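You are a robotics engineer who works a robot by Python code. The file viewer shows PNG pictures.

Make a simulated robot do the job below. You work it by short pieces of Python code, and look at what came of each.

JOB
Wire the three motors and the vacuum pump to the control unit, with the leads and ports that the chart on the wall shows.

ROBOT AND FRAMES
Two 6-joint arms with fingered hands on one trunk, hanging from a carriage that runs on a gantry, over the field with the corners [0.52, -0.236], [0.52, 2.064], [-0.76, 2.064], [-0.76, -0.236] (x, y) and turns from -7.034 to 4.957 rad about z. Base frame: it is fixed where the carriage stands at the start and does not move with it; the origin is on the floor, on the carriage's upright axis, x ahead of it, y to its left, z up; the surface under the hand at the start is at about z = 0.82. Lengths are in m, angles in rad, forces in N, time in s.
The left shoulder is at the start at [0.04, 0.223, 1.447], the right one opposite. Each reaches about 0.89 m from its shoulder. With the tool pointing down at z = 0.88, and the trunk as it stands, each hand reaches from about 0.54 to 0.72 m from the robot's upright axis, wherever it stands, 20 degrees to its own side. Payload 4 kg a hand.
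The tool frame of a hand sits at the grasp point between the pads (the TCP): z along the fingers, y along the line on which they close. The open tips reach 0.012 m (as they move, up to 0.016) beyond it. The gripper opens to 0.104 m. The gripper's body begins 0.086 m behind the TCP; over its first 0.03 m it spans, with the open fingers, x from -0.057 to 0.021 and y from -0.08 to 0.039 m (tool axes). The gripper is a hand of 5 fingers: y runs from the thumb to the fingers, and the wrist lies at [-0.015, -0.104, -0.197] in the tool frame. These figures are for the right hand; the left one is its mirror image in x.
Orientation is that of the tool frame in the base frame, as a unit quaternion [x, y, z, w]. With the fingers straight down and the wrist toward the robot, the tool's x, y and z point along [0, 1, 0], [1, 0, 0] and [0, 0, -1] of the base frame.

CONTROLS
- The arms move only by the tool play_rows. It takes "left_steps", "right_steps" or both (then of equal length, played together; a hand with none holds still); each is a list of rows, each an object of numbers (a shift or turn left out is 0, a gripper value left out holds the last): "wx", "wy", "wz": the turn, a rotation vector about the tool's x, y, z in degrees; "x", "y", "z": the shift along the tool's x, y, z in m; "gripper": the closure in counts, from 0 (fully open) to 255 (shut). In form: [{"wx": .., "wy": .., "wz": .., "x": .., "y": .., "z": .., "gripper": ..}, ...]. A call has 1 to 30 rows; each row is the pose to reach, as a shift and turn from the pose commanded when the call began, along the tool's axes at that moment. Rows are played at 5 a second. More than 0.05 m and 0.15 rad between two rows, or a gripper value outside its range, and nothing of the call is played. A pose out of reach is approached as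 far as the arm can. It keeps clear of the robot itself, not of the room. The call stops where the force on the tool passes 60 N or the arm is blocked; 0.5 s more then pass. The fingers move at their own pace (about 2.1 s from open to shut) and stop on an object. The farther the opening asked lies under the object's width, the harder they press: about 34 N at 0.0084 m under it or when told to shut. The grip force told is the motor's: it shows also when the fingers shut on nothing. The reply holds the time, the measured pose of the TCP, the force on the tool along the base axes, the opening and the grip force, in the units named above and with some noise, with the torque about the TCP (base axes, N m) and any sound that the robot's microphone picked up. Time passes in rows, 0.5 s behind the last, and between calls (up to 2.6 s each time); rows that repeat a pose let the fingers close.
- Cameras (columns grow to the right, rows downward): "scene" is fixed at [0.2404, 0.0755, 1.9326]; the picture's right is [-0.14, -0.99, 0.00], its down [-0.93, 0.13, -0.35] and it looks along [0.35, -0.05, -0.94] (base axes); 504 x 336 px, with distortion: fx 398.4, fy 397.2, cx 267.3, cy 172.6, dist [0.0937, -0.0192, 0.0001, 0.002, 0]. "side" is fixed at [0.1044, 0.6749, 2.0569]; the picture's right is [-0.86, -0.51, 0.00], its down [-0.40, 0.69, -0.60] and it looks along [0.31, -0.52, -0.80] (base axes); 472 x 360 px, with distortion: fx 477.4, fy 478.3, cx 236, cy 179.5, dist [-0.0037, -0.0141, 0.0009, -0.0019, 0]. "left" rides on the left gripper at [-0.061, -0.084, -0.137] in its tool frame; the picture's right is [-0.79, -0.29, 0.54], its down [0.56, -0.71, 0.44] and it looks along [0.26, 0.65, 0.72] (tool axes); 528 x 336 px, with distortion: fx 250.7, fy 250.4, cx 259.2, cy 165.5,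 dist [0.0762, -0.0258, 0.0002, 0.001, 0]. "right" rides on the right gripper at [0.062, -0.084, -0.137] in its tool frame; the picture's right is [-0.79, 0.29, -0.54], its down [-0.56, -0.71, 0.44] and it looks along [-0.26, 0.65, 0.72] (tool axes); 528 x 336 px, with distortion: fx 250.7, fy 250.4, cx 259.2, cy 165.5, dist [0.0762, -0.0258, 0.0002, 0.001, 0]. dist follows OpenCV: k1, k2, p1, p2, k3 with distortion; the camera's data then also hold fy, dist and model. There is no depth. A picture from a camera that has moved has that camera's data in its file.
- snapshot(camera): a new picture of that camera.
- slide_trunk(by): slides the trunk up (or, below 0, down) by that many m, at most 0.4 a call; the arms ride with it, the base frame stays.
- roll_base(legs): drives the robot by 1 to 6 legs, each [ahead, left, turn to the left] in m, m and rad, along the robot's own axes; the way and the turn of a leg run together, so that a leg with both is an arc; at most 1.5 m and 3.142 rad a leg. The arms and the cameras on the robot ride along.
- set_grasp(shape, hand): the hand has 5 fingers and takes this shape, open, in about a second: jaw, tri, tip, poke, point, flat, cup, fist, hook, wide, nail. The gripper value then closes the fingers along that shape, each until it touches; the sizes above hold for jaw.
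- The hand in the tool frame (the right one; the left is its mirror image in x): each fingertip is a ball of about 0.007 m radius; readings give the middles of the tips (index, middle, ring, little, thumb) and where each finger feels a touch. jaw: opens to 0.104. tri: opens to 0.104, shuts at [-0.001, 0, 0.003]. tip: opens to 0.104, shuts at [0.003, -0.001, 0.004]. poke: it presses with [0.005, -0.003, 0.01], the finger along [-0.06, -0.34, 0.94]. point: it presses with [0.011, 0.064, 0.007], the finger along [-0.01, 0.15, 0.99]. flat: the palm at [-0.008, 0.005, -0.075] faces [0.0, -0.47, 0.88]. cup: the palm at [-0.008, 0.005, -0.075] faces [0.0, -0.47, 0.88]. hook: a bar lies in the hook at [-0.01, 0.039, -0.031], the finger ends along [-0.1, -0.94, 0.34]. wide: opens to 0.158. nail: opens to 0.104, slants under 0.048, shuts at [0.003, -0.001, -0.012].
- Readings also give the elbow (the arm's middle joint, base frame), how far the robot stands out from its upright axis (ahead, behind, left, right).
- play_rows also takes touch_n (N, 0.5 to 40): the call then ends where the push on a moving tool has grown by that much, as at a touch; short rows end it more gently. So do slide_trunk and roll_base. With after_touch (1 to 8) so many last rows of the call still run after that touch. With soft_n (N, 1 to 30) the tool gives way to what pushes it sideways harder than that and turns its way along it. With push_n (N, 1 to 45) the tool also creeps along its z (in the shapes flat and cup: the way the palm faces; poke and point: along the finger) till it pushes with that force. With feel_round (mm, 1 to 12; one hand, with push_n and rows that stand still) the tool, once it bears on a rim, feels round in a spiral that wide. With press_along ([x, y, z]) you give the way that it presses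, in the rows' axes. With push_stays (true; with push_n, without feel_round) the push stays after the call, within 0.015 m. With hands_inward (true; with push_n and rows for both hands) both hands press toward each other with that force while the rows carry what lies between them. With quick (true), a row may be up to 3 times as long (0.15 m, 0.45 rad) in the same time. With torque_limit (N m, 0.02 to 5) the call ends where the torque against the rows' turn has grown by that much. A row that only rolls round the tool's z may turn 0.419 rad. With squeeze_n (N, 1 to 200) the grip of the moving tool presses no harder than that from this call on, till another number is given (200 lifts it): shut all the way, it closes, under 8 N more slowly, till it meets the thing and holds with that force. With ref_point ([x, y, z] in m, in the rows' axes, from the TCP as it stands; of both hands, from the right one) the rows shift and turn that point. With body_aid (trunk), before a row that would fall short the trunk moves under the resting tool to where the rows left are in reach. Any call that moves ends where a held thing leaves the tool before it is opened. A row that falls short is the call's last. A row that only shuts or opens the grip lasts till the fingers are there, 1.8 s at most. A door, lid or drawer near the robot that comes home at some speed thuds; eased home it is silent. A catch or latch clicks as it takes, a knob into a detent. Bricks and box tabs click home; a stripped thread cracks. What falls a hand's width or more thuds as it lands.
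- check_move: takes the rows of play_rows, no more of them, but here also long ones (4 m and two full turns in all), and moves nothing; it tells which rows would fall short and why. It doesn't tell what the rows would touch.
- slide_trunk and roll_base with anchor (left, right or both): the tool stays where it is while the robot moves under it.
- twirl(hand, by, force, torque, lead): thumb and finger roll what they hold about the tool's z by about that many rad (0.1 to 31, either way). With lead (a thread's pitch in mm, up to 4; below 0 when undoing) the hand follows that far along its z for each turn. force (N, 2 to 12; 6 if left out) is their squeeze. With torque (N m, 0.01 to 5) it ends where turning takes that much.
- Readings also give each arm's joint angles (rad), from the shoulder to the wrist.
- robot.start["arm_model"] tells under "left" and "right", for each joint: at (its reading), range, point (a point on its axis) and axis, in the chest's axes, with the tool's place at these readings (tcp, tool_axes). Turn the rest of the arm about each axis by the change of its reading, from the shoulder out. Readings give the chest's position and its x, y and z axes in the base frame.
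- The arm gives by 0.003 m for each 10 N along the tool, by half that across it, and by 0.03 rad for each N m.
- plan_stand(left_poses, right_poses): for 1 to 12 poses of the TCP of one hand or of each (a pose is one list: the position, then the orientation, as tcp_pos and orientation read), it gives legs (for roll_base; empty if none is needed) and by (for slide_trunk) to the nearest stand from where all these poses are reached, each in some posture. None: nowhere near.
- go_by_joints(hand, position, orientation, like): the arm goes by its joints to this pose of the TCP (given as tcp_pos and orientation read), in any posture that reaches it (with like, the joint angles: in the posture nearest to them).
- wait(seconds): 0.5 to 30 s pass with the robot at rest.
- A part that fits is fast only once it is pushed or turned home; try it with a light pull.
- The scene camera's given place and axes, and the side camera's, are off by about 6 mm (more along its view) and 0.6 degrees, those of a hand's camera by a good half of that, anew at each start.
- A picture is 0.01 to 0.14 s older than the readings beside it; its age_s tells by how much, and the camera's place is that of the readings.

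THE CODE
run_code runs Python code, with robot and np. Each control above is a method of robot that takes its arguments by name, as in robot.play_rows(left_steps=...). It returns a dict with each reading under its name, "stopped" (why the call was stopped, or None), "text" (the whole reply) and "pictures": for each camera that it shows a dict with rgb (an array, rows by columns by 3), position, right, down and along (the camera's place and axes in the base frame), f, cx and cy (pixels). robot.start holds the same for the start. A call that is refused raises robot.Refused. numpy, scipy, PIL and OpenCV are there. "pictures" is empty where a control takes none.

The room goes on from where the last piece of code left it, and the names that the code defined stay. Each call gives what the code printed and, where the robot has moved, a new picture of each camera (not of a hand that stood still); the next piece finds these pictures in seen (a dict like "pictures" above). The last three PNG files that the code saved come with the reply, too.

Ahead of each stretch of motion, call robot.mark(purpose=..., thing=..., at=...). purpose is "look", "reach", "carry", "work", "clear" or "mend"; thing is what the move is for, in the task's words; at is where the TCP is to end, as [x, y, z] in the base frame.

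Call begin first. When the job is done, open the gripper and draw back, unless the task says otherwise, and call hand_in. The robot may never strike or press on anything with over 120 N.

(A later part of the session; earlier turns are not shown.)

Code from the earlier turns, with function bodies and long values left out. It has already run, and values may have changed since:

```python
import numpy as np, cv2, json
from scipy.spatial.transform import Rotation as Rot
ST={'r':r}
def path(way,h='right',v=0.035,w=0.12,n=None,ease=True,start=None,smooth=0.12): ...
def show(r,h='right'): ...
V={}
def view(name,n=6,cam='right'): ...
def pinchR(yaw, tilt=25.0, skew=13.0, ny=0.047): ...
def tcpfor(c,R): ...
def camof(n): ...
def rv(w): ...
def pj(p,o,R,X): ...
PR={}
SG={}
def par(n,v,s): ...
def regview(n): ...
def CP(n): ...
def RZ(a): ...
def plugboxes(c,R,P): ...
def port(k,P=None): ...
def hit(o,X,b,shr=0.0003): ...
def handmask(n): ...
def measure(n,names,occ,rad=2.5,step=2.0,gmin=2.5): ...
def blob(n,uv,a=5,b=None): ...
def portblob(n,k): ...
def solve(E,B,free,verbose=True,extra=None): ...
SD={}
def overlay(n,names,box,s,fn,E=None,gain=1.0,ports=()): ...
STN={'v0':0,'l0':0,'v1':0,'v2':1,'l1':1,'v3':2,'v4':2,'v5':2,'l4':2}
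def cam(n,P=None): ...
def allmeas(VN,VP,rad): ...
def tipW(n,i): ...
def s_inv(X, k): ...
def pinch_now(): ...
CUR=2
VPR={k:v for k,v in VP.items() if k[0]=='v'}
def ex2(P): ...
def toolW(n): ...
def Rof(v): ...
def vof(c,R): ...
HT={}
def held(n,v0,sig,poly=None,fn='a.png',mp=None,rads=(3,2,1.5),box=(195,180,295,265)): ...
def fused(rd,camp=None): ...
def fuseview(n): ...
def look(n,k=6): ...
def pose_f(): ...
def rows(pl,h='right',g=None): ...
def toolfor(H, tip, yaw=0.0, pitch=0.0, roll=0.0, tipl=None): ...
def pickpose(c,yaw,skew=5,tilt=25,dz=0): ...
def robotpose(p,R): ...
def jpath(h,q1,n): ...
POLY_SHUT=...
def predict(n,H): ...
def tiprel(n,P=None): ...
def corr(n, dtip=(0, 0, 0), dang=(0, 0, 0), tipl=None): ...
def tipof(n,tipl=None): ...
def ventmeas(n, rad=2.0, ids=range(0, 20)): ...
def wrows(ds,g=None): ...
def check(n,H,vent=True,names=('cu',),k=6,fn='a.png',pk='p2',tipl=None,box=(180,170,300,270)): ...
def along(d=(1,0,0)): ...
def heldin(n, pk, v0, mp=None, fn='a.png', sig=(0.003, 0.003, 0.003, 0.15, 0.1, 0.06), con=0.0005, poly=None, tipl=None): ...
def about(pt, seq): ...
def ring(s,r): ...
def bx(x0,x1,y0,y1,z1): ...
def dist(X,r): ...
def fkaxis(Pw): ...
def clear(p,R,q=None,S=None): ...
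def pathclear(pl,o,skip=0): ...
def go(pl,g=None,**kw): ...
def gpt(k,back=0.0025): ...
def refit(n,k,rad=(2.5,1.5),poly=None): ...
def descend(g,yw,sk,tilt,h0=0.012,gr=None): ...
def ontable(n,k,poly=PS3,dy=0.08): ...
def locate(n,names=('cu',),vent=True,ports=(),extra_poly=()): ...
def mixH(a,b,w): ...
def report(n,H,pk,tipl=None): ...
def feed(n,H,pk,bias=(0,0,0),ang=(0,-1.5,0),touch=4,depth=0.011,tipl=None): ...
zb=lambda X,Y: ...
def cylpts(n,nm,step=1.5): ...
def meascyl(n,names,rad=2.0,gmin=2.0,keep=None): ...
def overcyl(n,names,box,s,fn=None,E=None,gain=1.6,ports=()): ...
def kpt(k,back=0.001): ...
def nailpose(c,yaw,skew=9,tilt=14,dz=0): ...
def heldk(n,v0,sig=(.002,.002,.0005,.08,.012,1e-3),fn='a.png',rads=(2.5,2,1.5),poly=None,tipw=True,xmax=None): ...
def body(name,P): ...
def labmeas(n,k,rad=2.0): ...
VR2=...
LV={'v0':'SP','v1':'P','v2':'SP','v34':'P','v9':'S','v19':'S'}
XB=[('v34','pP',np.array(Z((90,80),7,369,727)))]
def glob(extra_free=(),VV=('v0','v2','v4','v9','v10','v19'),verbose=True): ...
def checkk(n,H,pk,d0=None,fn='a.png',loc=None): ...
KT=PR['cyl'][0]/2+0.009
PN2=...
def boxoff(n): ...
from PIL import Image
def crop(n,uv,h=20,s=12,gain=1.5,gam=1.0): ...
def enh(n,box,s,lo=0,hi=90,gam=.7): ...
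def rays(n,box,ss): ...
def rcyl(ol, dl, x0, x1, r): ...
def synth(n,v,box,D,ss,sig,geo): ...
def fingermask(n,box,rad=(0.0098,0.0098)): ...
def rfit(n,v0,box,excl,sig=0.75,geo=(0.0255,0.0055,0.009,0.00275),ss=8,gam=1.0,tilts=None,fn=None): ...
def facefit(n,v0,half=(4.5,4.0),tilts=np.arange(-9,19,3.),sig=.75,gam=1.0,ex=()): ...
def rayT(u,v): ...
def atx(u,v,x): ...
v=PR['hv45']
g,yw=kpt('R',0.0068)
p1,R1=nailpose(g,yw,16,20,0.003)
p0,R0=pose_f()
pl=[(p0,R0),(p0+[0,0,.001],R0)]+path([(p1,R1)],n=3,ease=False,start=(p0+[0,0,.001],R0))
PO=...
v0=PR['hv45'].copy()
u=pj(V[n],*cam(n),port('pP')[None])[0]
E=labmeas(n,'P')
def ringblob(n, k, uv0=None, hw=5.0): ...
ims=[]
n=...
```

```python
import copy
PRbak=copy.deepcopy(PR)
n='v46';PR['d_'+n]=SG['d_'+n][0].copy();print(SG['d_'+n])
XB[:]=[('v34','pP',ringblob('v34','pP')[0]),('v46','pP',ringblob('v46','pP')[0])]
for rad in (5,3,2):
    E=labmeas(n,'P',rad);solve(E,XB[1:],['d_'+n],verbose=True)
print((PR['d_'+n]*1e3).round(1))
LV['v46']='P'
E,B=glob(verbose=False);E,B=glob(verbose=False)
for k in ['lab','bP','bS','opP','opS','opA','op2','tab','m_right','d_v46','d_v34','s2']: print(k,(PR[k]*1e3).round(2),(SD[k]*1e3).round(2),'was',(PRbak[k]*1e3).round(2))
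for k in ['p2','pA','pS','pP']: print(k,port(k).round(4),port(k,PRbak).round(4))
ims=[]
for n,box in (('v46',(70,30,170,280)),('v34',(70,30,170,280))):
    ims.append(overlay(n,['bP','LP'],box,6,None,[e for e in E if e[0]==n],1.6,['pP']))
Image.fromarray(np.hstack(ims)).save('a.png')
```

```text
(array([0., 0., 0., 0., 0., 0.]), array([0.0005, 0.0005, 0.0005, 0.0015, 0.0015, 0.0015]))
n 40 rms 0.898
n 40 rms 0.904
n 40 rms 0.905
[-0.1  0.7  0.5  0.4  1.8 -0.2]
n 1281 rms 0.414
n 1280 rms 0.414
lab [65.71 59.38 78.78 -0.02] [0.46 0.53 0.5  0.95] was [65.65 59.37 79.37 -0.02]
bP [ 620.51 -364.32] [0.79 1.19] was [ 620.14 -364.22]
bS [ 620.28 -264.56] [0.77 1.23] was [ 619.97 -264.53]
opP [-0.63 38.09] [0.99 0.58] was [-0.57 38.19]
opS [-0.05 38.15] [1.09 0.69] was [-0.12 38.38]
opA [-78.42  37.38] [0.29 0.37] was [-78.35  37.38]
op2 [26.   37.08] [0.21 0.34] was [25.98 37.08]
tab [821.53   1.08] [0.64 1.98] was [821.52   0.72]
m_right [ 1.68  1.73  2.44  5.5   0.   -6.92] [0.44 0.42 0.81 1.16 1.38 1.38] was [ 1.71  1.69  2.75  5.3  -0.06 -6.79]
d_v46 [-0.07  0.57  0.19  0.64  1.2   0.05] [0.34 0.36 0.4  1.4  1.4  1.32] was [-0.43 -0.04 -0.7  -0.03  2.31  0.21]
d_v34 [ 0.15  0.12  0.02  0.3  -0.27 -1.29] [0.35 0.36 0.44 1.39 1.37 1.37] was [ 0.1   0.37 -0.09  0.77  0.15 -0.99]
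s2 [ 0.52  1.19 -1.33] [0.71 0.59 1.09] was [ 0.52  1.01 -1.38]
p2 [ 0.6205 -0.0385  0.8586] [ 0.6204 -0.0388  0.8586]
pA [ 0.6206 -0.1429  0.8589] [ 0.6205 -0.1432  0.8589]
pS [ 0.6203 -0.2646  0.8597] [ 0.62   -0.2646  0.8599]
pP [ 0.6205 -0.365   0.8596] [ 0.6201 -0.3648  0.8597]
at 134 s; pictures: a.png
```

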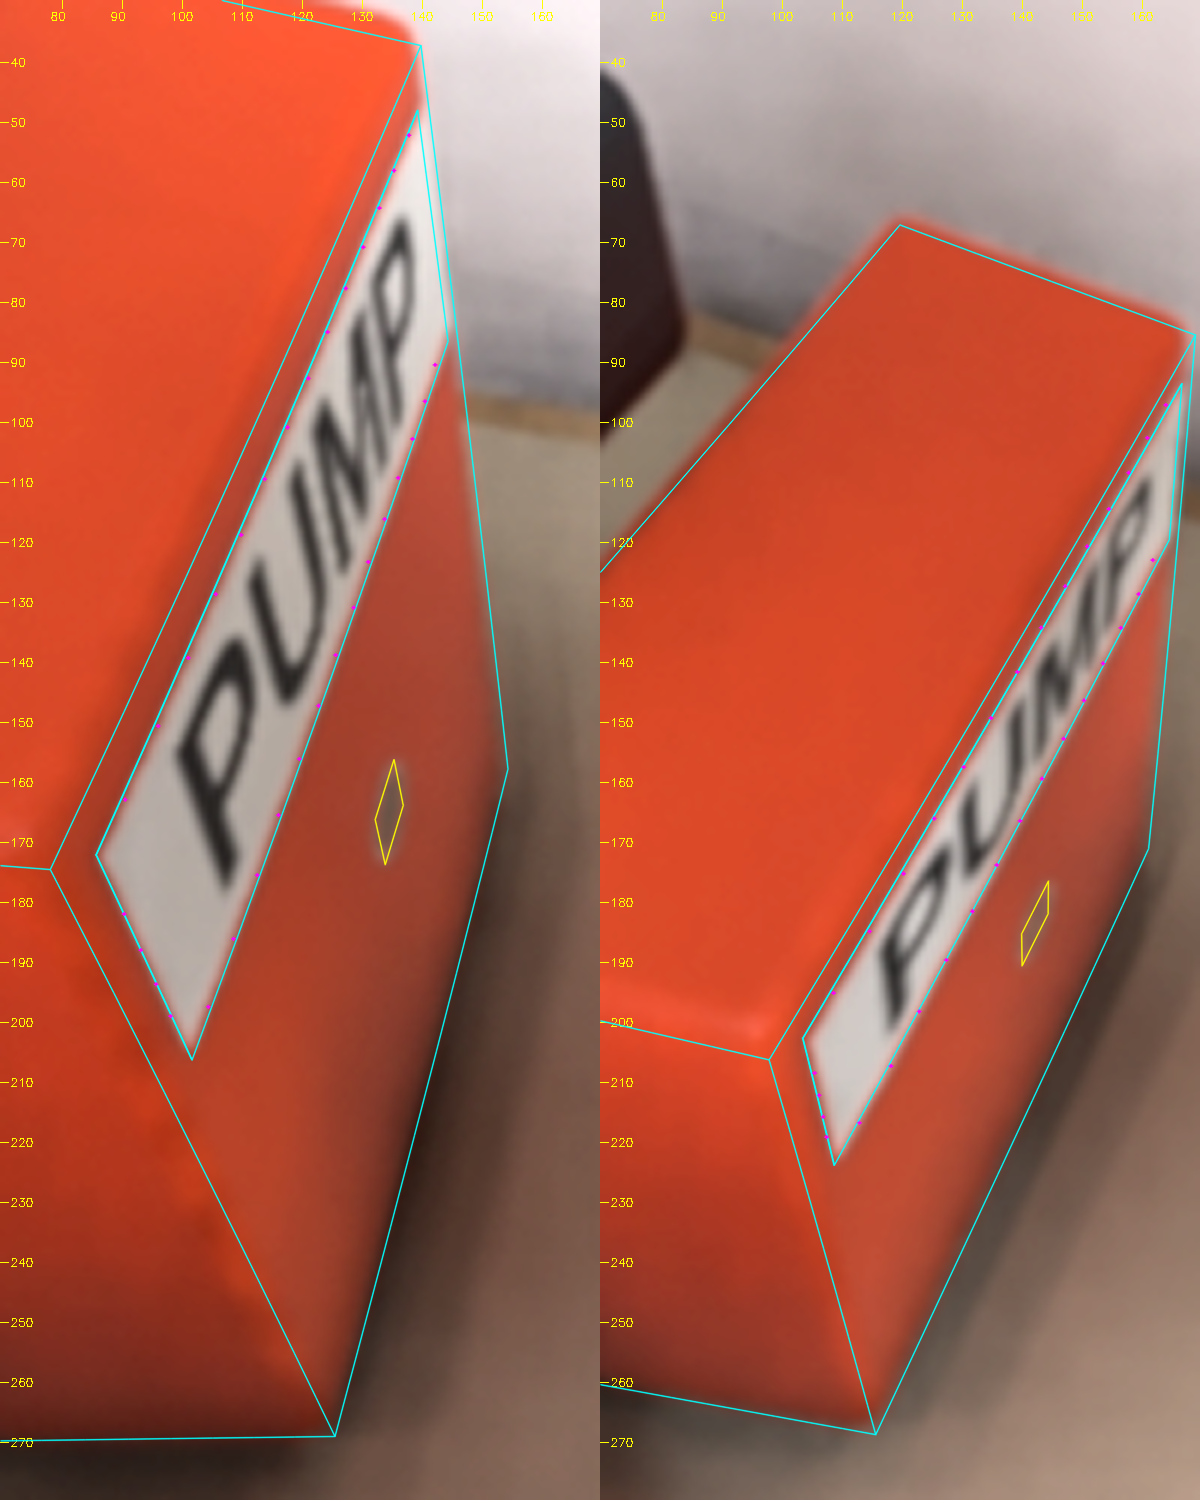

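```python
n='v46'
def onzV(n,uv,z):
    p=V[n];K=np.array([[p['f'],0,p['cx']],[0,p['fy'],p['cy']],[0,0,1.]]);xy=cv2.undistortPoints(np.array([[uv]],float),K,np.array(p['dist'],float))[0,0]
    o,R=cam(n);d=R@np.r_[xy,1];return o+d*(z-o[2])/d[2]
zc=PR['tab'][0]+.0055
a=onzV(n,(215,195),zc);b=onzV(n,(229.6,198.5),zc);c=onzV(n,(267,208.2),zc);print(a,b,c,np.linalg.norm(b-c),np.linalg.norm(a-b))
yw=np.arctan2(*(a-c)[[1,0]]);cc=(b+c)/2;PR['h'+n]=np.r_[cc,yw,0,0];print(np.degrees(yw),cc,(tiprel(n)*1e3).round(1))
overcyl(n,['y'+n,'Y'+n],(205,170,305,255),10,'a.png',gain=2.5)
PR['kR']=np.array([cc[0],cc[1],yw]);g,yw=kpt('R',0.006);p1,R1=nailpose(g,yw,16,20,0.003);p0,R0=pose_f();print(p1-p0,np.degrees(Rot.from_matrix(R1@R0.T).as_rotvec()))
```

```text
[ 0.5792 -0.3711  0.827 ] [ 0.5699 -0.3693  0.827 ] [ 0.5455 -0.3642  0.827 ] 0.02501136370858708 0.009483279526178855
-11.603618297646765 [ 0.5577 -0.3667  0.827 ] [[ -5.2 -14.6   5.1]
 [ -7.5  21.9   3.7]]
[-0.0012 -0.0043  0.0003] [-0.058  -0.1457 -6.3755]
at 134 s; pictures: a.png
```

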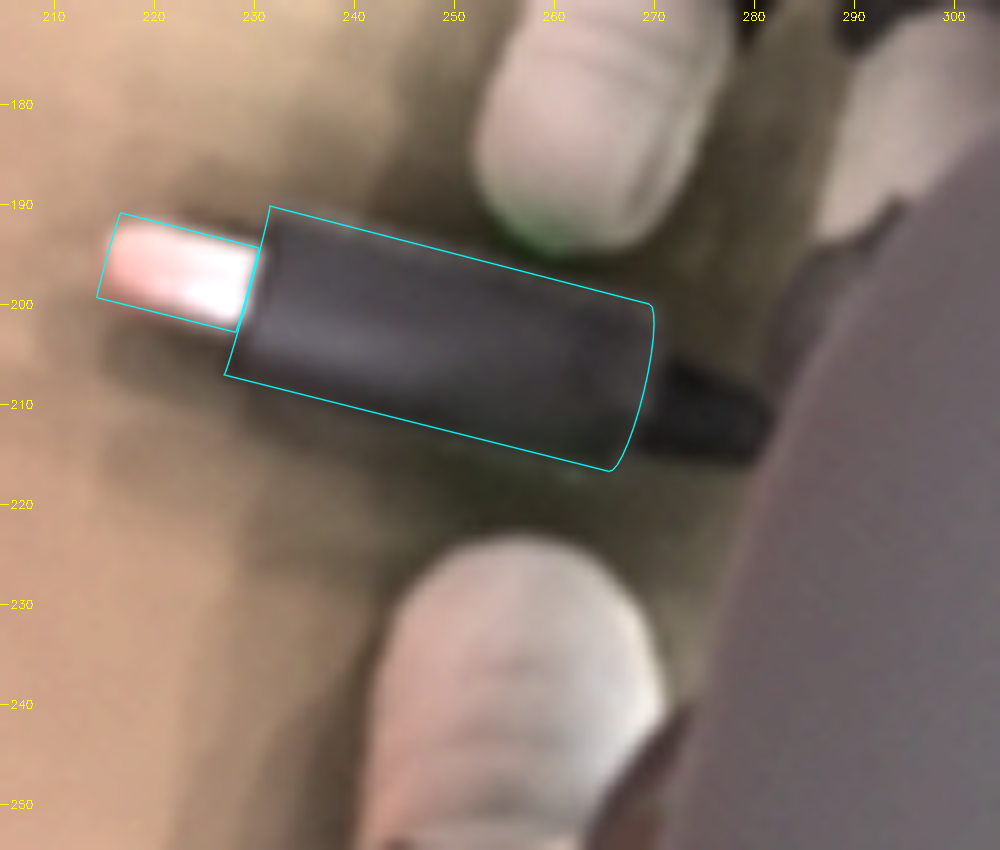

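```python
g,yw=kpt('R',0.0062)
P_=lambda dz:nailpose(g,yw,16,20,dz)
robot.mark(purpose='mend',thing='black lead plug for the PUMP port',at=[float(a) for a in P_(0)[0]])
pl=path([P_(0.002)],n=2,ease=False,start=pose_f())+[P_(z) for z in (0.001,0,-0.001,-0.002,-0.003)]
r=go(pl,touch_n=2.0);print(pinch_now())
r=show(robot.play_rows(right_steps=[dict(gripper=255)]*4,squeeze_n=8,push_n=3,press_along=along((0,0,-1))))
look('v47',6);overcyl('v47',[],(195,160,305,255),9,'a.png',gain=2.2);print(pinch_now())
```

```text
right 7 rows; max err 0.0000 min margin 0.91 end q [-0.21  0.6   1.32 -0.15 -0.96  2.07] joints min y -0.275 max x 0.528 min z 0.951 elbow [ 0.31 -0.04  1.1 ] wrist [ 0.53 -0.24  0.99]
clearance {'wrist': ('S', 0.063), 'cam': ('Sm', 0.045), 'thumb': ('P', 0.048), 'fing': ('P', 0.07), 'fore': ('cu', 0.041)}
t 136.1 stopped: stopped in row 6 (right hand): the force on the tool changed by as much as was asked; the commanded pose now lies on the row's line, as far along as the tool got | pos [0.5508, -0.3683, 0.817] q [0.957, -0.235, 0.168, 0.041] F [-0.2, 1.1, 1.8] M [0.02, -0.02, -0.01] w 0.0226 grip 0.1
    right_fingertips: [[0.0085, 0.0173, -0.0119], [-0.0108, -0.0025, -0.0481], [-0.0246, -0.007, -0.055], [-0.0423, -0.0097, -0.0624], [0.0001, -0.0183, -0.0135]]
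    right_touch: [-, -, -, -, [-0.005, -0.0165, -0.0063]]
    right_joint angles: [-0.218, 0.616, 0.0, 1.33, -0.14, -0.963, 2.065]
    right joints allow a turn about the tool's z of: [1.92, -0.698]
    stopped in row 6 (right hand): the force on the tool changed by as much as was asked; the commanded pose now lies on the row's line, as far along as the tool got
(array([ 0.5463, -0.3855,  0.8311]), array([ 0.5553, -0.35  ,  0.8297]))
t 138.6 stopped: None | pos [0.5506, -0.3693, 0.8154] q [0.957, -0.235, 0.168, 0.041] F [0.2, 0.4, 2.9] M [0.04, -0.03, -0.06] w 0.006 grip 8.5
    right_mean force: [-0.09, 0.54, 2.95]
    right_fingertips: [[0.007, 0.007, -0.0123], [-0.0099, -0.0021, -0.0582], [-0.0275, -0.0034, -0.0648], [-0.0426, -0.0067, -0.0703], [-0.001, -0.0138, -0.014]]
    right_touch: [[0.0051, 0.003, -0.0111], -, -, -, [0.0015, -0.0084, -0.0109]]
    right_joint angles: [-0.22, 0.614, 0.0, 1.328, -0.141, -0.96, 2.066]
    right joints allow a turn about the tool's z of: [1.92, -0.698]
(array([ 0.5495, -0.3766,  0.8293]), array([ 0.5519, -0.3544,  0.8282]))
at 139 s; pictures: scene, right, side, a.png
```

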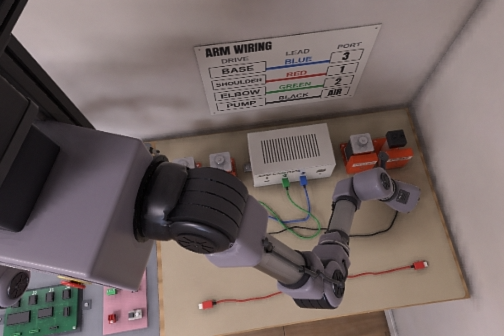

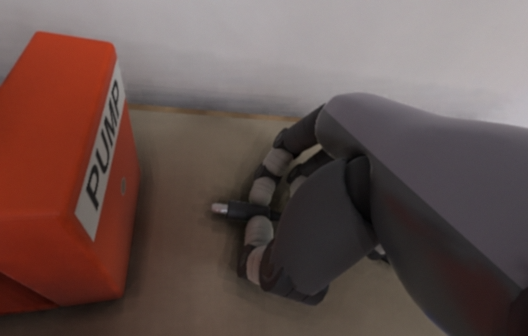

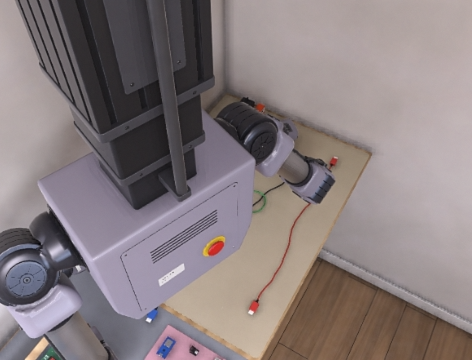

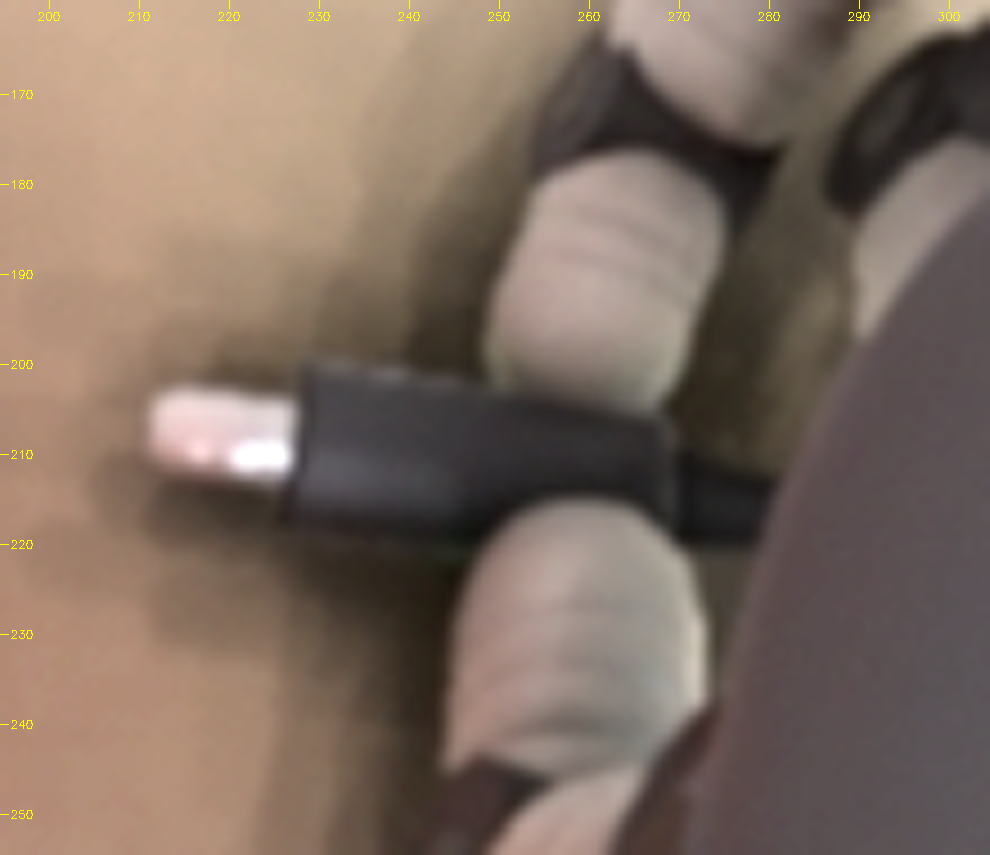

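```python
def loclab(n,ks='P',ports=(),rads=(4,2.5,2)):
    PR['d_'+n]=SG['d_'+n][0].copy()
    for rad in rads:
        E=sum([labmeas(n,k,rad) for k in ks],[]);B=[(n,k,ringblob(n,k)[0]) for k in ports];solve(E,B,['d_'+n],verbose=False)
    print(n,'d',(PR['d_'+n]*1e3).round(1),'pts',sum(len(e[2]) for e in E),[(k,(pj(V[n],*cam(n),port(k)[None])[0]-uv).round(2).tolist()) for _,k,uv in B]);return E
n='v47';loclab(n,'P',('pP',))
a=onzV(n,(211,207),zc);b=onzV(n,(227,208.6),zc);c=onzV(n,(267.5,213.6),zc);yw=np.arctan2(*(a-c)[[1,0]]);print(a,b,c,np.linalg.norm(b-c),np.linalg.norm(a-b),np.degrees(yw))
par('h'+n,np.r_[(b+c)/2,yw,0,0],[.001]*3+[.02]*3);p,R=toolW(n);v=PR['h'+n];HT[n]=(R.T@(v[:3]-p),R.T@Rof(v));print(HT[n],(tiprel(n)*1e3).round(1))
overcyl(n,['y'+n,'Y'+n],(195,170,305,255),10,'b.png',gain=2.2)
p1,R1=toolfor(HT[n],port('pP')-[0.036,0,0],0,0,0,KT);p0,R0=pose_f()
robot.mark(purpose='carry',thing='black lead plug to the PUMP port',at=[float(x) for x in p1])
pl=[(p0+[0,0,.004],R0),(p0+[0,0,.011],R0)]+path([(p1,R1)],n=4,ease=False,start=(p0+[0,0,.011],R0))
r=go(pl,g=255,squeeze_n=18)
look('v48',12);loclab('v48','P',('pP',));report('v48',HT['v47'],'pP',KT);overcyl('v48',['yv48','Yv48'],(195,170,305,255),10,'a.png',gain=1.8)
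```

```text
v47 d [ 0.3  0.2  0.7 -0.2  0.9  0. ] pts 32 [('pP', [-0.01, -0.0])]
[ 0.5794 -0.37    0.827 ] [ 0.5699 -0.3685  0.827 ] [ 0.5447 -0.364   0.827 ] 0.025587465523421025 0.009624737939096765 -9.899794059718163
(array([ 0.009 , -0.0048, -0.0089]), array([[ 0.895 , -0.2872,  0.3412],
       [-0.3051, -0.9523, -0.0011],
       [ 0.3253, -0.1031, -0.94  ]])) [[ -6.5 -10.4   2.5]
 [ -7.8  11.9   1.4]]
right 6 rows; max err 0.0000 min margin 0.83 end q [-0.32  0.73  1.47 -0.04 -0.91  1.98] joints min y -0.281 max x 0.526 min z 0.958 elbow [ 0.27 -0.06  1.13] wrist [ 0.51 -0.24  1.03]
clearance {'wrist': ('S', 0.067), 'cam': ('Sm', 0.051), 'thumb': ('P', 0.049), 'fing': ('P', 0.062), 'fore': ('cu', 0.045)}
t 140.4 stopped: None | pos [0.5568, -0.367, 0.8455] q [0.973, -0.151, 0.17, 0.029] F [-0.3, 0.7, -0.2] M [-0.01, -0.02, 0.0] w 0.0051 grip 7.6
    right_fingertips: [[0.0063, 0.0072, -0.0121], [-0.0099, -0.0021, -0.0582], [-0.0275, -0.0034, -0.0648], [-0.0426, -0.0067, -0.0703], [-0.0004, -0.0136, -0.0128]]
    right_touch: [[0.0059, 0.0032, -0.0117], -, -, -, [0.0016, -0.0083, -0.0114]]
    right_joint angles: [-0.321, 0.719, 0.0, 1.461, -0.047, -0.908, 1.976]
    right joints allow a turn about the tool's z of: [2.269, -0.698]
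v48 d [ 0.5  0.3 -0.   0.4 -0.6 -0.1] pts 32 [('pP', [-0.07, -0.04])]
v48 tip-port mm [-35.49   1.17  -2.56] ypr [-0.   0.1 -0.2]
at 140 s; pictures: scene, right, side, b.png, a.png
```

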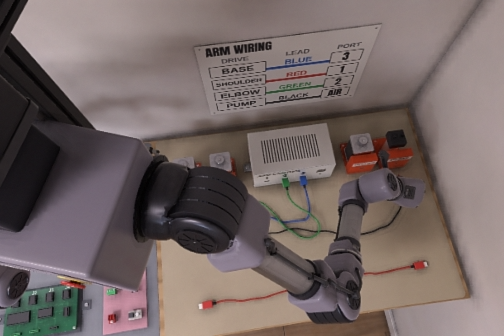

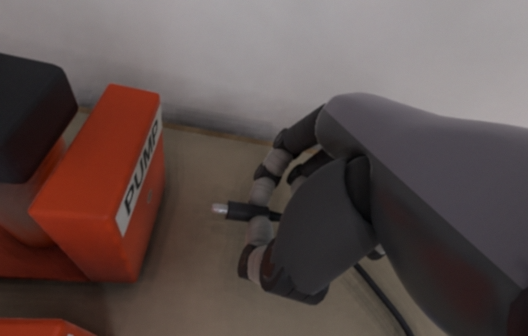

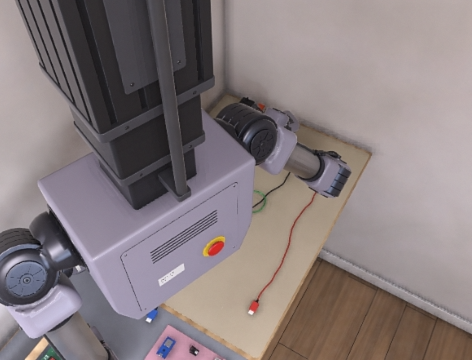

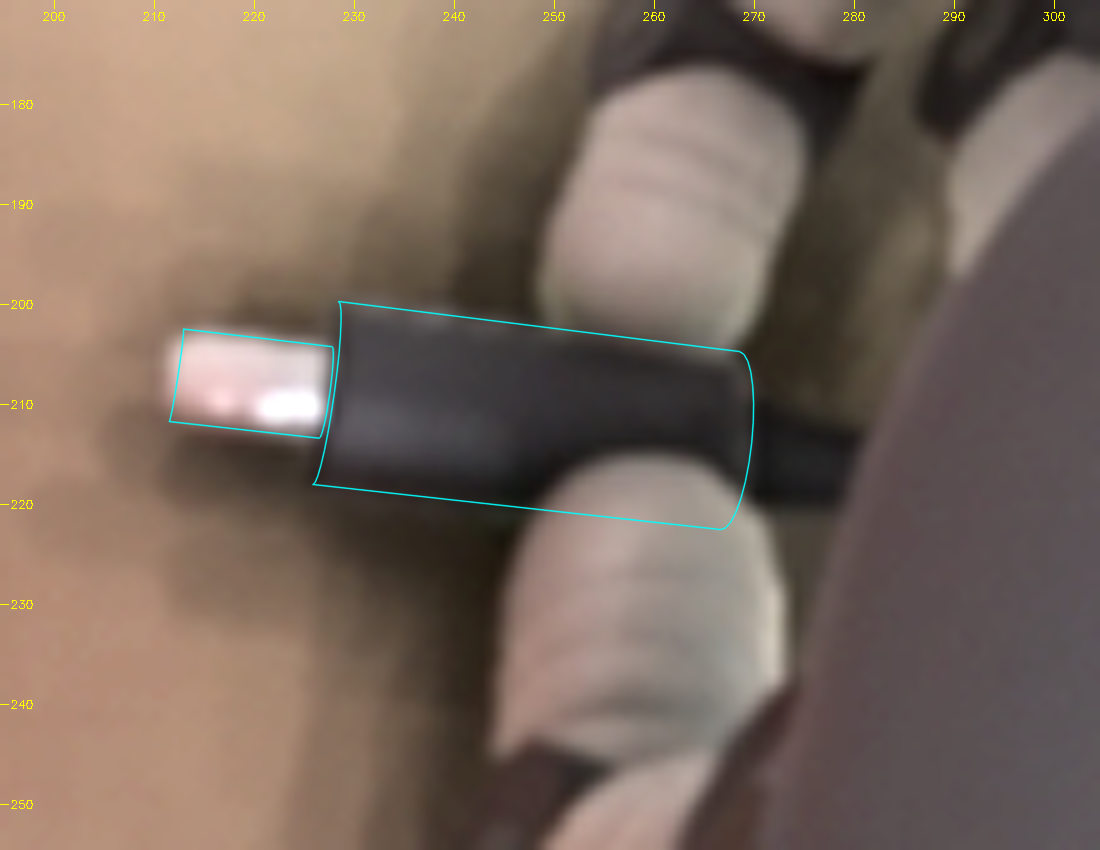

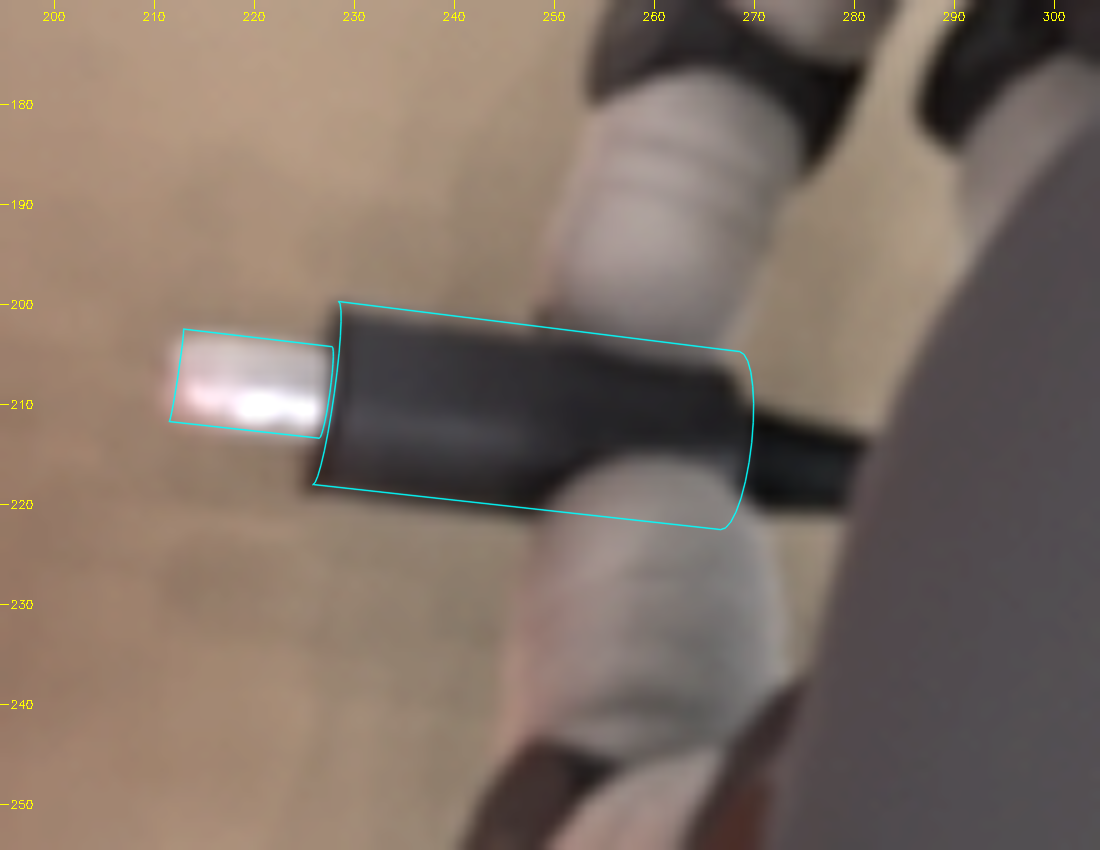

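```python
KT=0.02225
PN3=[[(247,150),(290,150),(272,206),(247,204)],[(246,219),(252,214),(266,214),(275,225),(275,260),(240,260)],[(283,200),(330,130),(528,130),(528,336),(275,336),(275,230)]]
heldk('v48',PR['hv48'],sig=(.001,.001,.0003,.05,.005,1e-3),poly=PN3,rads=(2,1.5),fn=None)
v,im=facefit('v48',PR['hv48'],sig=.65,tilts=np.arange(-9,13,3.));Image.fromarray(im).save('b.png')
report('v48',HT['v48'],'pP',KT)
e=tipof('v48',KT)-port('pP');tip=tipof('v48',KT);a=-np.degrees(PR['hv48'][3:]);a[2]=0
d=np.array([-0.009,0,0])-e
robot.mark(purpose='carry',thing='black lead plug to the PUMP port',at=[float(x) for x in pose_f()[0]+d])
seq=[(d[0]*s,d[1]*min(1,2*s),d[2]*min(1,2*s),*(a*min(1,2*s))) for s in (.15,.45,.75,.93,1)]
rr=about(tip,seq)
for x in rr:x['gripper']=255
r=show(robot.play_rows(right_steps=rr,squeeze_n=20))
look('v49',12);PR['d_v49']=PR['d_v48']*.5;report('v49',HT['v48'],'pP',KT);overcyl('v49',['yv49','Yv49'],(185,170,295,255),10,'a.png',gain=1.8,ports=['pP'])
```

```text
v48 centre [ 0.5638 -0.3629  0.857 ] yaw,pitch [-2.7  0.1] sd [0.18 0.18 0.29] [0.5 0.3] in tool [ 0.0091 -0.0058 -0.0088] [ 0.9073 -0.261   0.3297] tips [[-7.0, -11.5, 2.1], [-7.9, 10.2, 0.5]]
v48 rms [1.83 1.7  1.28 1.16 1.1  1.22 1.49 1.77] tilt 2.5 yaw,pitch [-1.  -1.8]
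v48 tip-port mm [-34.53   0.98  -2.64] ypr [-2.7  0.1 -0.2]
t 141.7 stopped: None | pos [0.5829, -0.3702, 0.8501] q [0.976, -0.132, 0.171, 0.024] F [0.3, -0.3, -0.3] M [0.02, 0.01, 0.03] w 0.0051 grip 8.8
    right_fingertips: [[0.0063, 0.0072, -0.0121], [-0.0099, -0.0021, -0.0582], [-0.0275, -0.0034, -0.0648], [-0.0426, -0.0067, -0.0703], [-0.0004, -0.0136, -0.0128]]
    right_touch: [[0.006, 0.0024, -0.011], -, -, -, [0.0025, -0.008, -0.0113]]
    right_joint angles: [-0.241, 0.686, 0.0, 1.435, -0.042, -0.915, 1.881]
    right joints allow a turn about the tool's z of: [2.094, -2.094]
v49 tip-port mm [-8.29 -0.57  1.87] ypr [-0.4  0.1 -0.2]
at 142 s; pictures: scene, right, side, b.png, a.png
```

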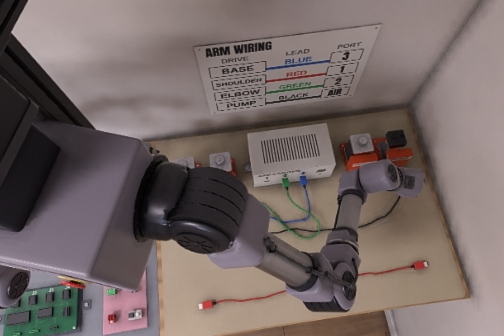

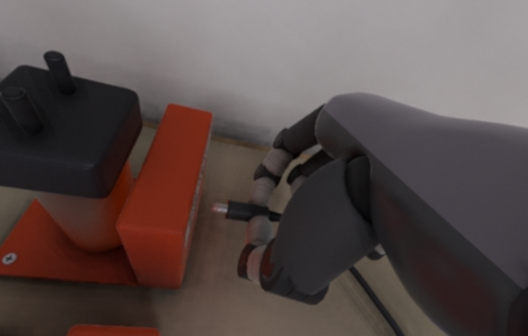

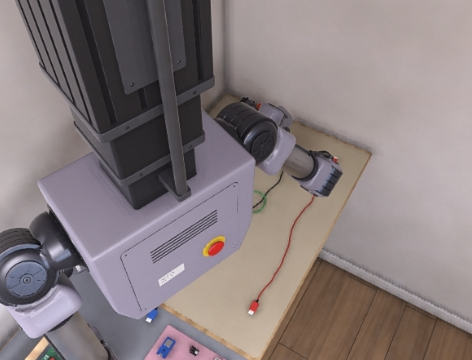

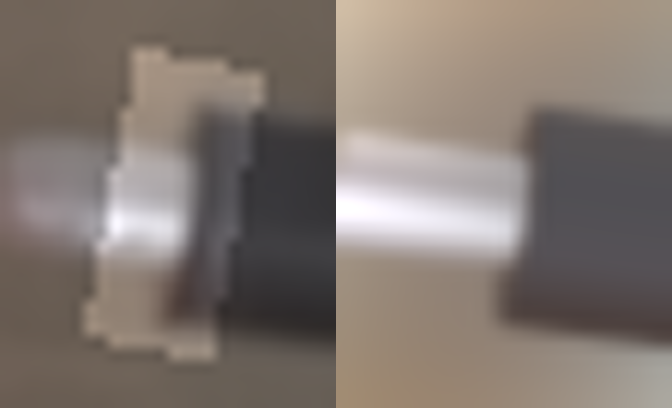

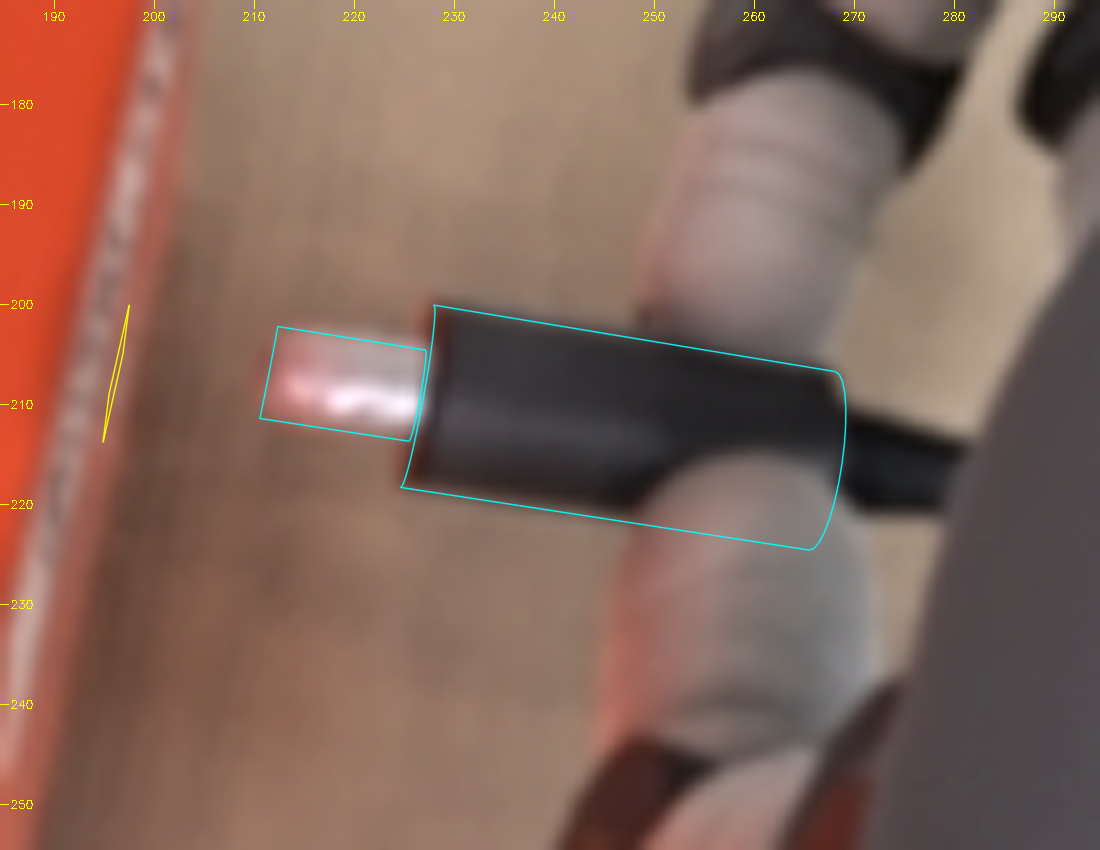

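```python
# refit: the image angle lies between the two fits, with a little nose-up
heldk('v49',PR['hv49'],sig=(.001,.001,.0003,.05,.005,1e-3),poly=PN3,rads=(2,1.5),fn=None)
v,im=facefit('v49',PR['hv49'],sig=.65,tilts=np.arange(-9,13,3.))
def tilted(n,v0,tl,back=0.007):
    o,R=cam(n);a0=Rof(v0)[:,0];gp=v0[:3]-a0*back;ray=(o-gp)/np.linalg.norm(o-gp);e2=np.cross(ray,a0);e2/=np.linalg.norm(e2);e3=np.cross(a0,e2)
    a=a0+e3*np.tan(np.radians(tl));a/=np.linalg.norm(a);return np.r_[gp+a*back,np.arctan2(a[1],a[0]),-np.arcsin(a[2]),0]
def setH(n,v):
    PR['h'+n]=v;p,R=toolW(n);HT[n]=(R.T@(v[:3]-p),R.T@Rof(v))
setH('v49',tilted('v49',PR['hv49'],2.0))
e=report('v49',HT['v49'],'pP',KT)
robot.mark(purpose='work',thing='black lead plug into the PUMP port',at=[float(x) for x in pose_f()[0]+[0.0175,0,-0.002]])
a=np.array([-1.0,0,0])-np.degrees(PR['hv49'][3:]);a[2]=0;tip=tipof('v49',KT)
xs=list(np.arange(e[0]+0.002,-0.003,0.002))+list(np.arange(-0.002,0.0101,0.001));seq=[]
for i,x in enumerate(xs):
    t=min(1,(i+1)/2);seq.append((x-e[0],(0.0002-e[1])*t,(0.0008-e[2])*t,*(a*t)))
r=show(robot.play_rows(right_steps=about(tip,seq),touch_n=4,squeeze_n=24))
look('v50',8);PR['d_v50']=PR['d_v49'].copy();report('v50',HT['v49'],'pP',KT);overcyl('v50',['yv50','Yv50'],(185,170,295,255),10,'a.png',gain=1.8,ports=['pP'])
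```

```text
v49 centre [ 0.59   -0.3655  0.8615] yaw,pitch [-1.5  0.1] sd [0.18 0.19 0.29] [0.6 0.3] in tool [ 0.0092 -0.0057 -0.0087] [ 0.9116 -0.2435  0.3312] tips [[-6.9, -11.5, 2.2], [-8.1, 10.2, 0.5]]
v49 rms [1.62 1.52 1.16 1.06 1.05 1.14 1.35 1.57] tilt 1.8 yaw,pitch [ 0.2 -1.1]
v49 tip-port mm [-8.26 -0.62  2.74] ypr [-0.5 -1.6  0. ]
t 144.8 stopped: stopped in row 13 (right hand): the force on the tool changed by as much as was asked; the commanded pose now lies on the row's line, as far along as the tool got | pos [0.5946, -0.3684, 0.8478] q [0.977, -0.137, 0.159, 0.025] F [-2.9, 0.2, -0.7] M [0.0, -0.05, -0.02] w 0.0029 grip 24.0
    right_fingertips: [[0.0058, 0.0057, -0.0121], [-0.0099, -0.0021, -0.0582], [-0.0275, -0.0034, -0.0648], [-0.0426, -0.0067, -0.0703], [0.0005, -0.0117, -0.0135]]
    right_touch: [[0.0036, 0.0031, -0.0086], -, -, -, [0.002, -0.0077, -0.0092]]
    right_joint angles: [-0.182, 0.644, 0.0, 1.408, -0.065, -0.955, 1.836]
    right joints allow a turn about the tool's z of: [1.92, -0.873]
    stopped in row 13 (right hand): the force on the tool changed by as much as was asked; the commanded pose now lies on the row's line, as far along as the tool got
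v50 tip-port mm [ 3.6   0.77 -0.78] ypr [-1.  -0.4  0.1]
at 145 s; pictures: scene, right, side, a.png
```

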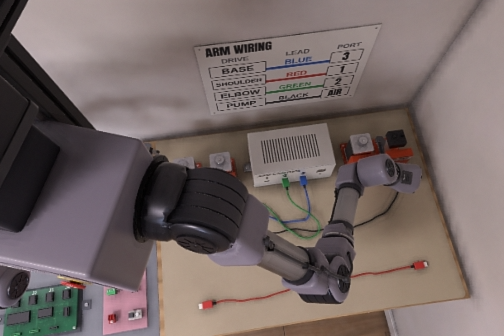

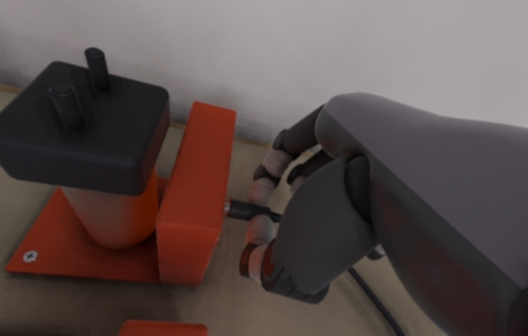

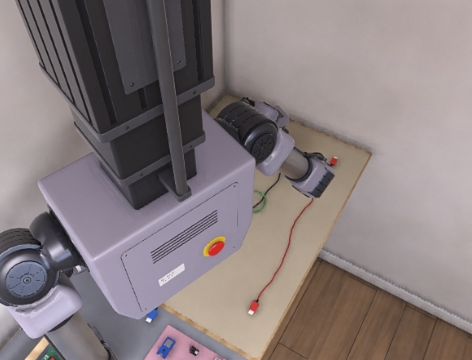

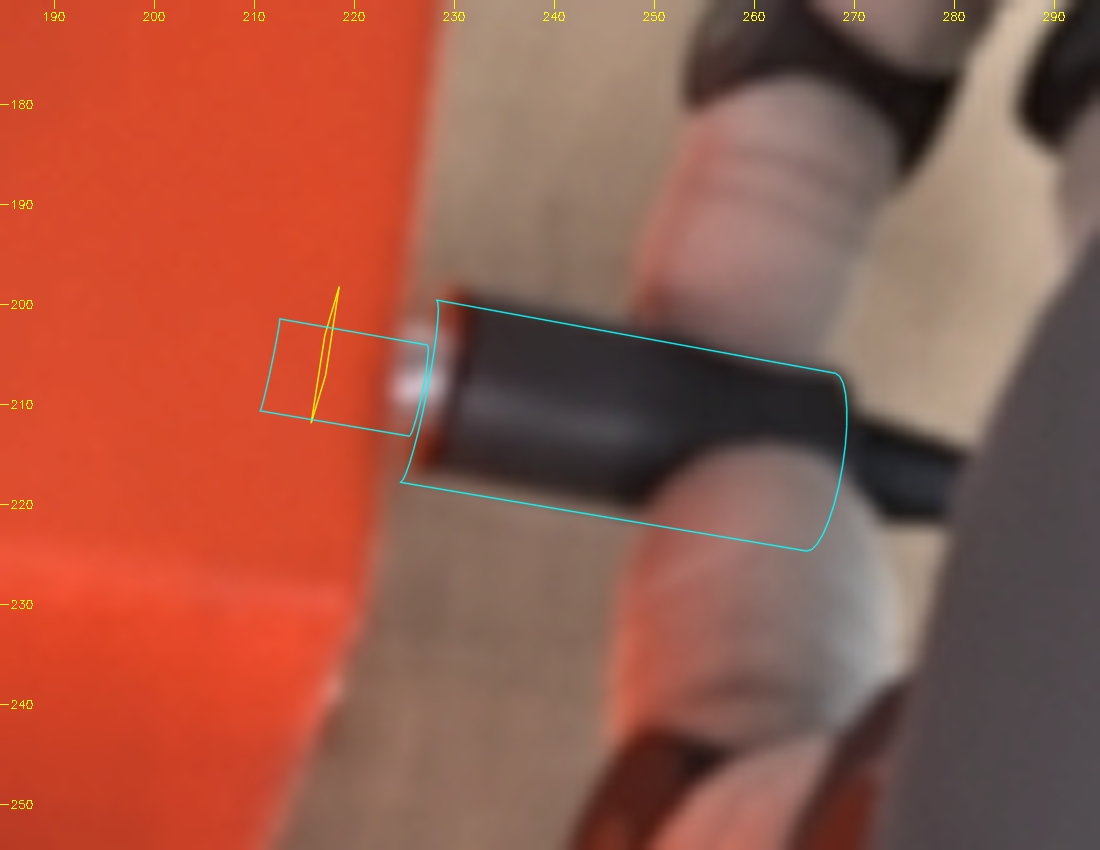

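```python
heldk('v50',PR['hv50']+[-.001,0,0,0,0,0],sig=(.001,.001,.0003,.05,.005,1e-3),poly=PN3+[[(180,170),(227,170),(221,250),(180,250)]],rads=(2,1.5),fn=None)
report('v50',HT['v50'],'pP',KT)
robot.mark(purpose='work',thing='black lead plug into the PUMP port',at=[float(x) for x in pose_f()[0]+[0.007,0,0]])
M=port('pP')+[0.002,0,0]
seq=[(0,0,0,y,p,0) for y,p in ((0,.7),(-.5,1.3),(-1,1.3),(-2,1.3),(-2,2.6),(-.5,2.6),(0,1.3),(-1,1.3))]
r=show(robot.play_rows(right_steps=about(M,seq),push_n=15,press_along=along()))
look('v51',8);PR['d_v51']=PR['d_v49'].copy();report('v51',HT['v50'],'pP',KT);overcyl('v51',['yv51','Yv51'],(185,170,295,255),10,'a.png',gain=1.8,ports=['pP'])
```

```text
v50 centre [ 0.6009 -0.3642  0.8587] yaw,pitch [-3.6 -0.4] sd [0.18 0.19 0.29] [0.8 0.3] in tool [ 0.0084 -0.0051 -0.0092] [ 0.9278 -0.2163  0.3041] tips [[-5.6, -9.8, 2.0], [-7.2, 8.4, 1.5]]
v50 tip-port mm [ 2.56 -0.64 -0.77] ypr [-3.6 -0.4  0.1]
t 146.7 stopped: None | pos [0.5986, -0.3681, 0.8476] q [0.979, -0.144, 0.144, 0.028] F [-13.4, -1.7, 0.9] M [0.03, -0.19, 0.0] w 0.0026 grip 23.8
    right_fingertips: [[0.0058, 0.0068, -0.0113], [-0.0099, -0.0021, -0.0582], [-0.0275, -0.0034, -0.0648], [-0.0426, -0.0067, -0.0703], [-0.002, -0.011, -0.0141]]
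    right_touch: [[0.0043, 0.0033, -0.0098], -, -, -, [0.0013, -0.0068, -0.0099]]
    right_joint angles: [-0.138, 0.62, 0.0, 1.389, -0.082, -1.004, 1.799]
    right joints allow a turn about the tool's z of: [1.92, -1.047]
v51 tip-port mm [ 5.8  -0.86 -1.6 ] ypr [-4.4  1.5  0.1]
at 147 s; pictures: scene, right, side, a.png
```

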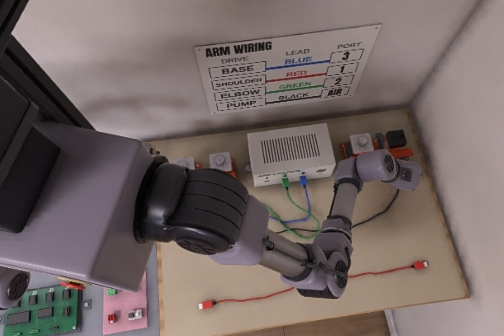

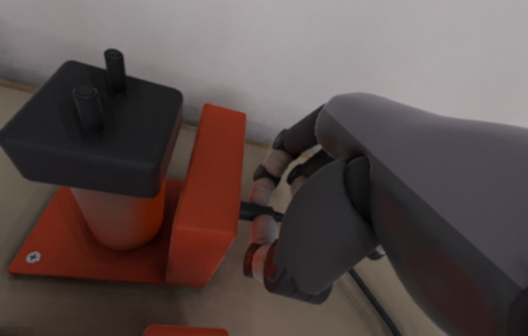

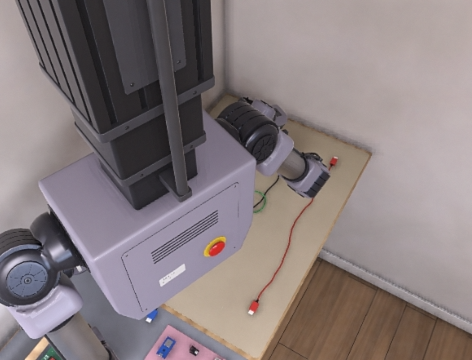

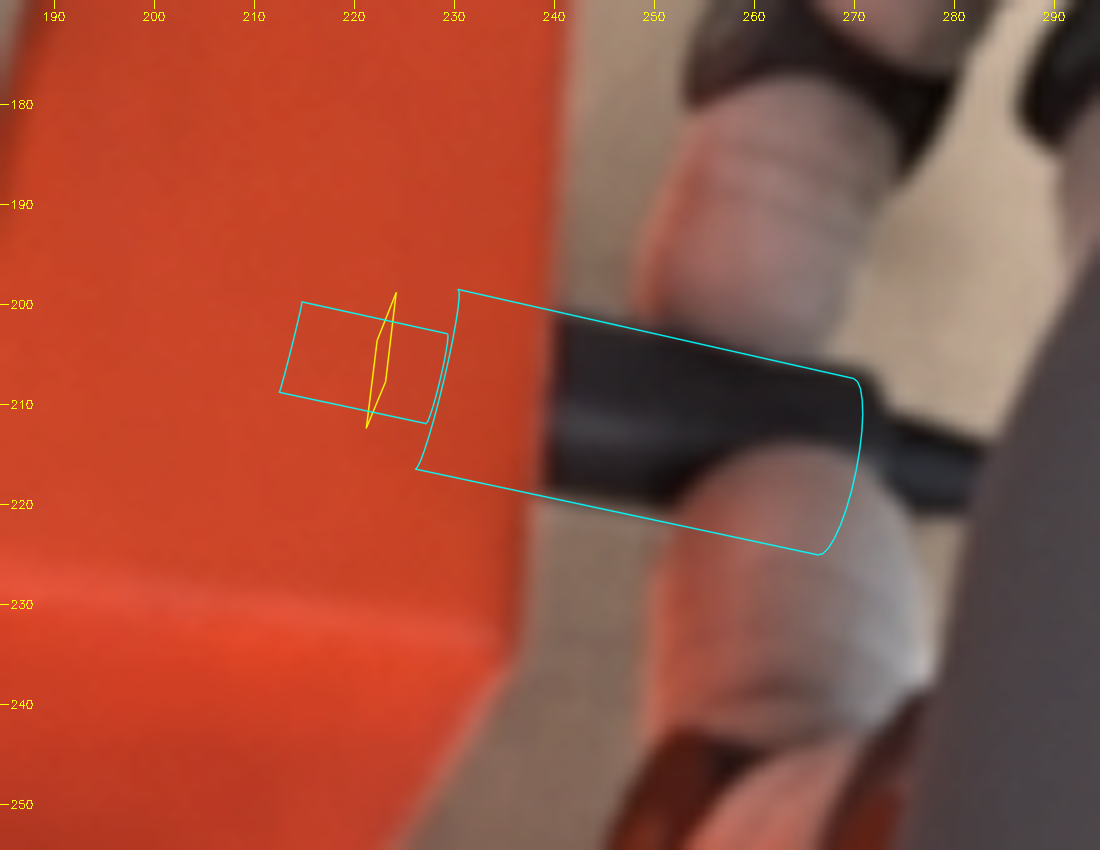

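```python
def resid(pk,depth=0.003):
    r=ST['r'];p=pose_f()[0];m=s_inv(port(pk)+[depth,0,0],CUR);F=np.array(r.get('right_mean force',r['right_ft_force']));print('socket moment',(np.array(r['right_moment'])-np.cross(m-p,F)).round(3))
seq=[(0,0,0,y,p,0) for y,p in ((0,0),(-.5,0),(-1,0),(-1,0),(-1,0),(-1,0))]
r=show(robot.play_rows(right_steps=about(M,seq),push_n=20,press_along=along()));resid('pP')
look('v52',8);PR['d_v52']=PR['d_v49'].copy();report('v52',HT['v50'],'pP',KT);overcyl('v52',['yv52','Yv52'],(185,170,295,255),10,'a.png',gain=1.8,ports=['pP'])
```

```text
t 148.1 stopped: None | pos [0.6015, -0.3684, 0.8475] q [0.977, -0.156, 0.144, 0.029] F [-16.6, -3.1, 0.7] M [0.06, -0.21, -0.04] w 0.0021 grip 23.8
    right_mean force: [-16.42, -3.36, 0.26]
    right_fingertips: [[0.0058, 0.0068, -0.0113], [-0.0099, -0.0021, -0.0582], [-0.0275, -0.0034, -0.0648], [-0.0426, -0.0067, -0.0703], [-0.0046, -0.0095, -0.0146]]
    right_touch: [[0.0045, 0.0029, -0.0091], -, -, -, [-0.0018, -0.0058, -0.0111]]
    right_joint angles: [-0.117, 0.606, 0.0, 1.381, -0.094, -1.026, 1.81]
    right joints allow a turn about the tool's z of: [1.92, -1.047]
socket moment [ 0.019 -0.008 -0.016]
v52 tip-port mm [ 9.96 -1.86 -1.37] ypr [-5.8  1.3  0.2]
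at 148 s; pictures: scene, right, side, a.png
```

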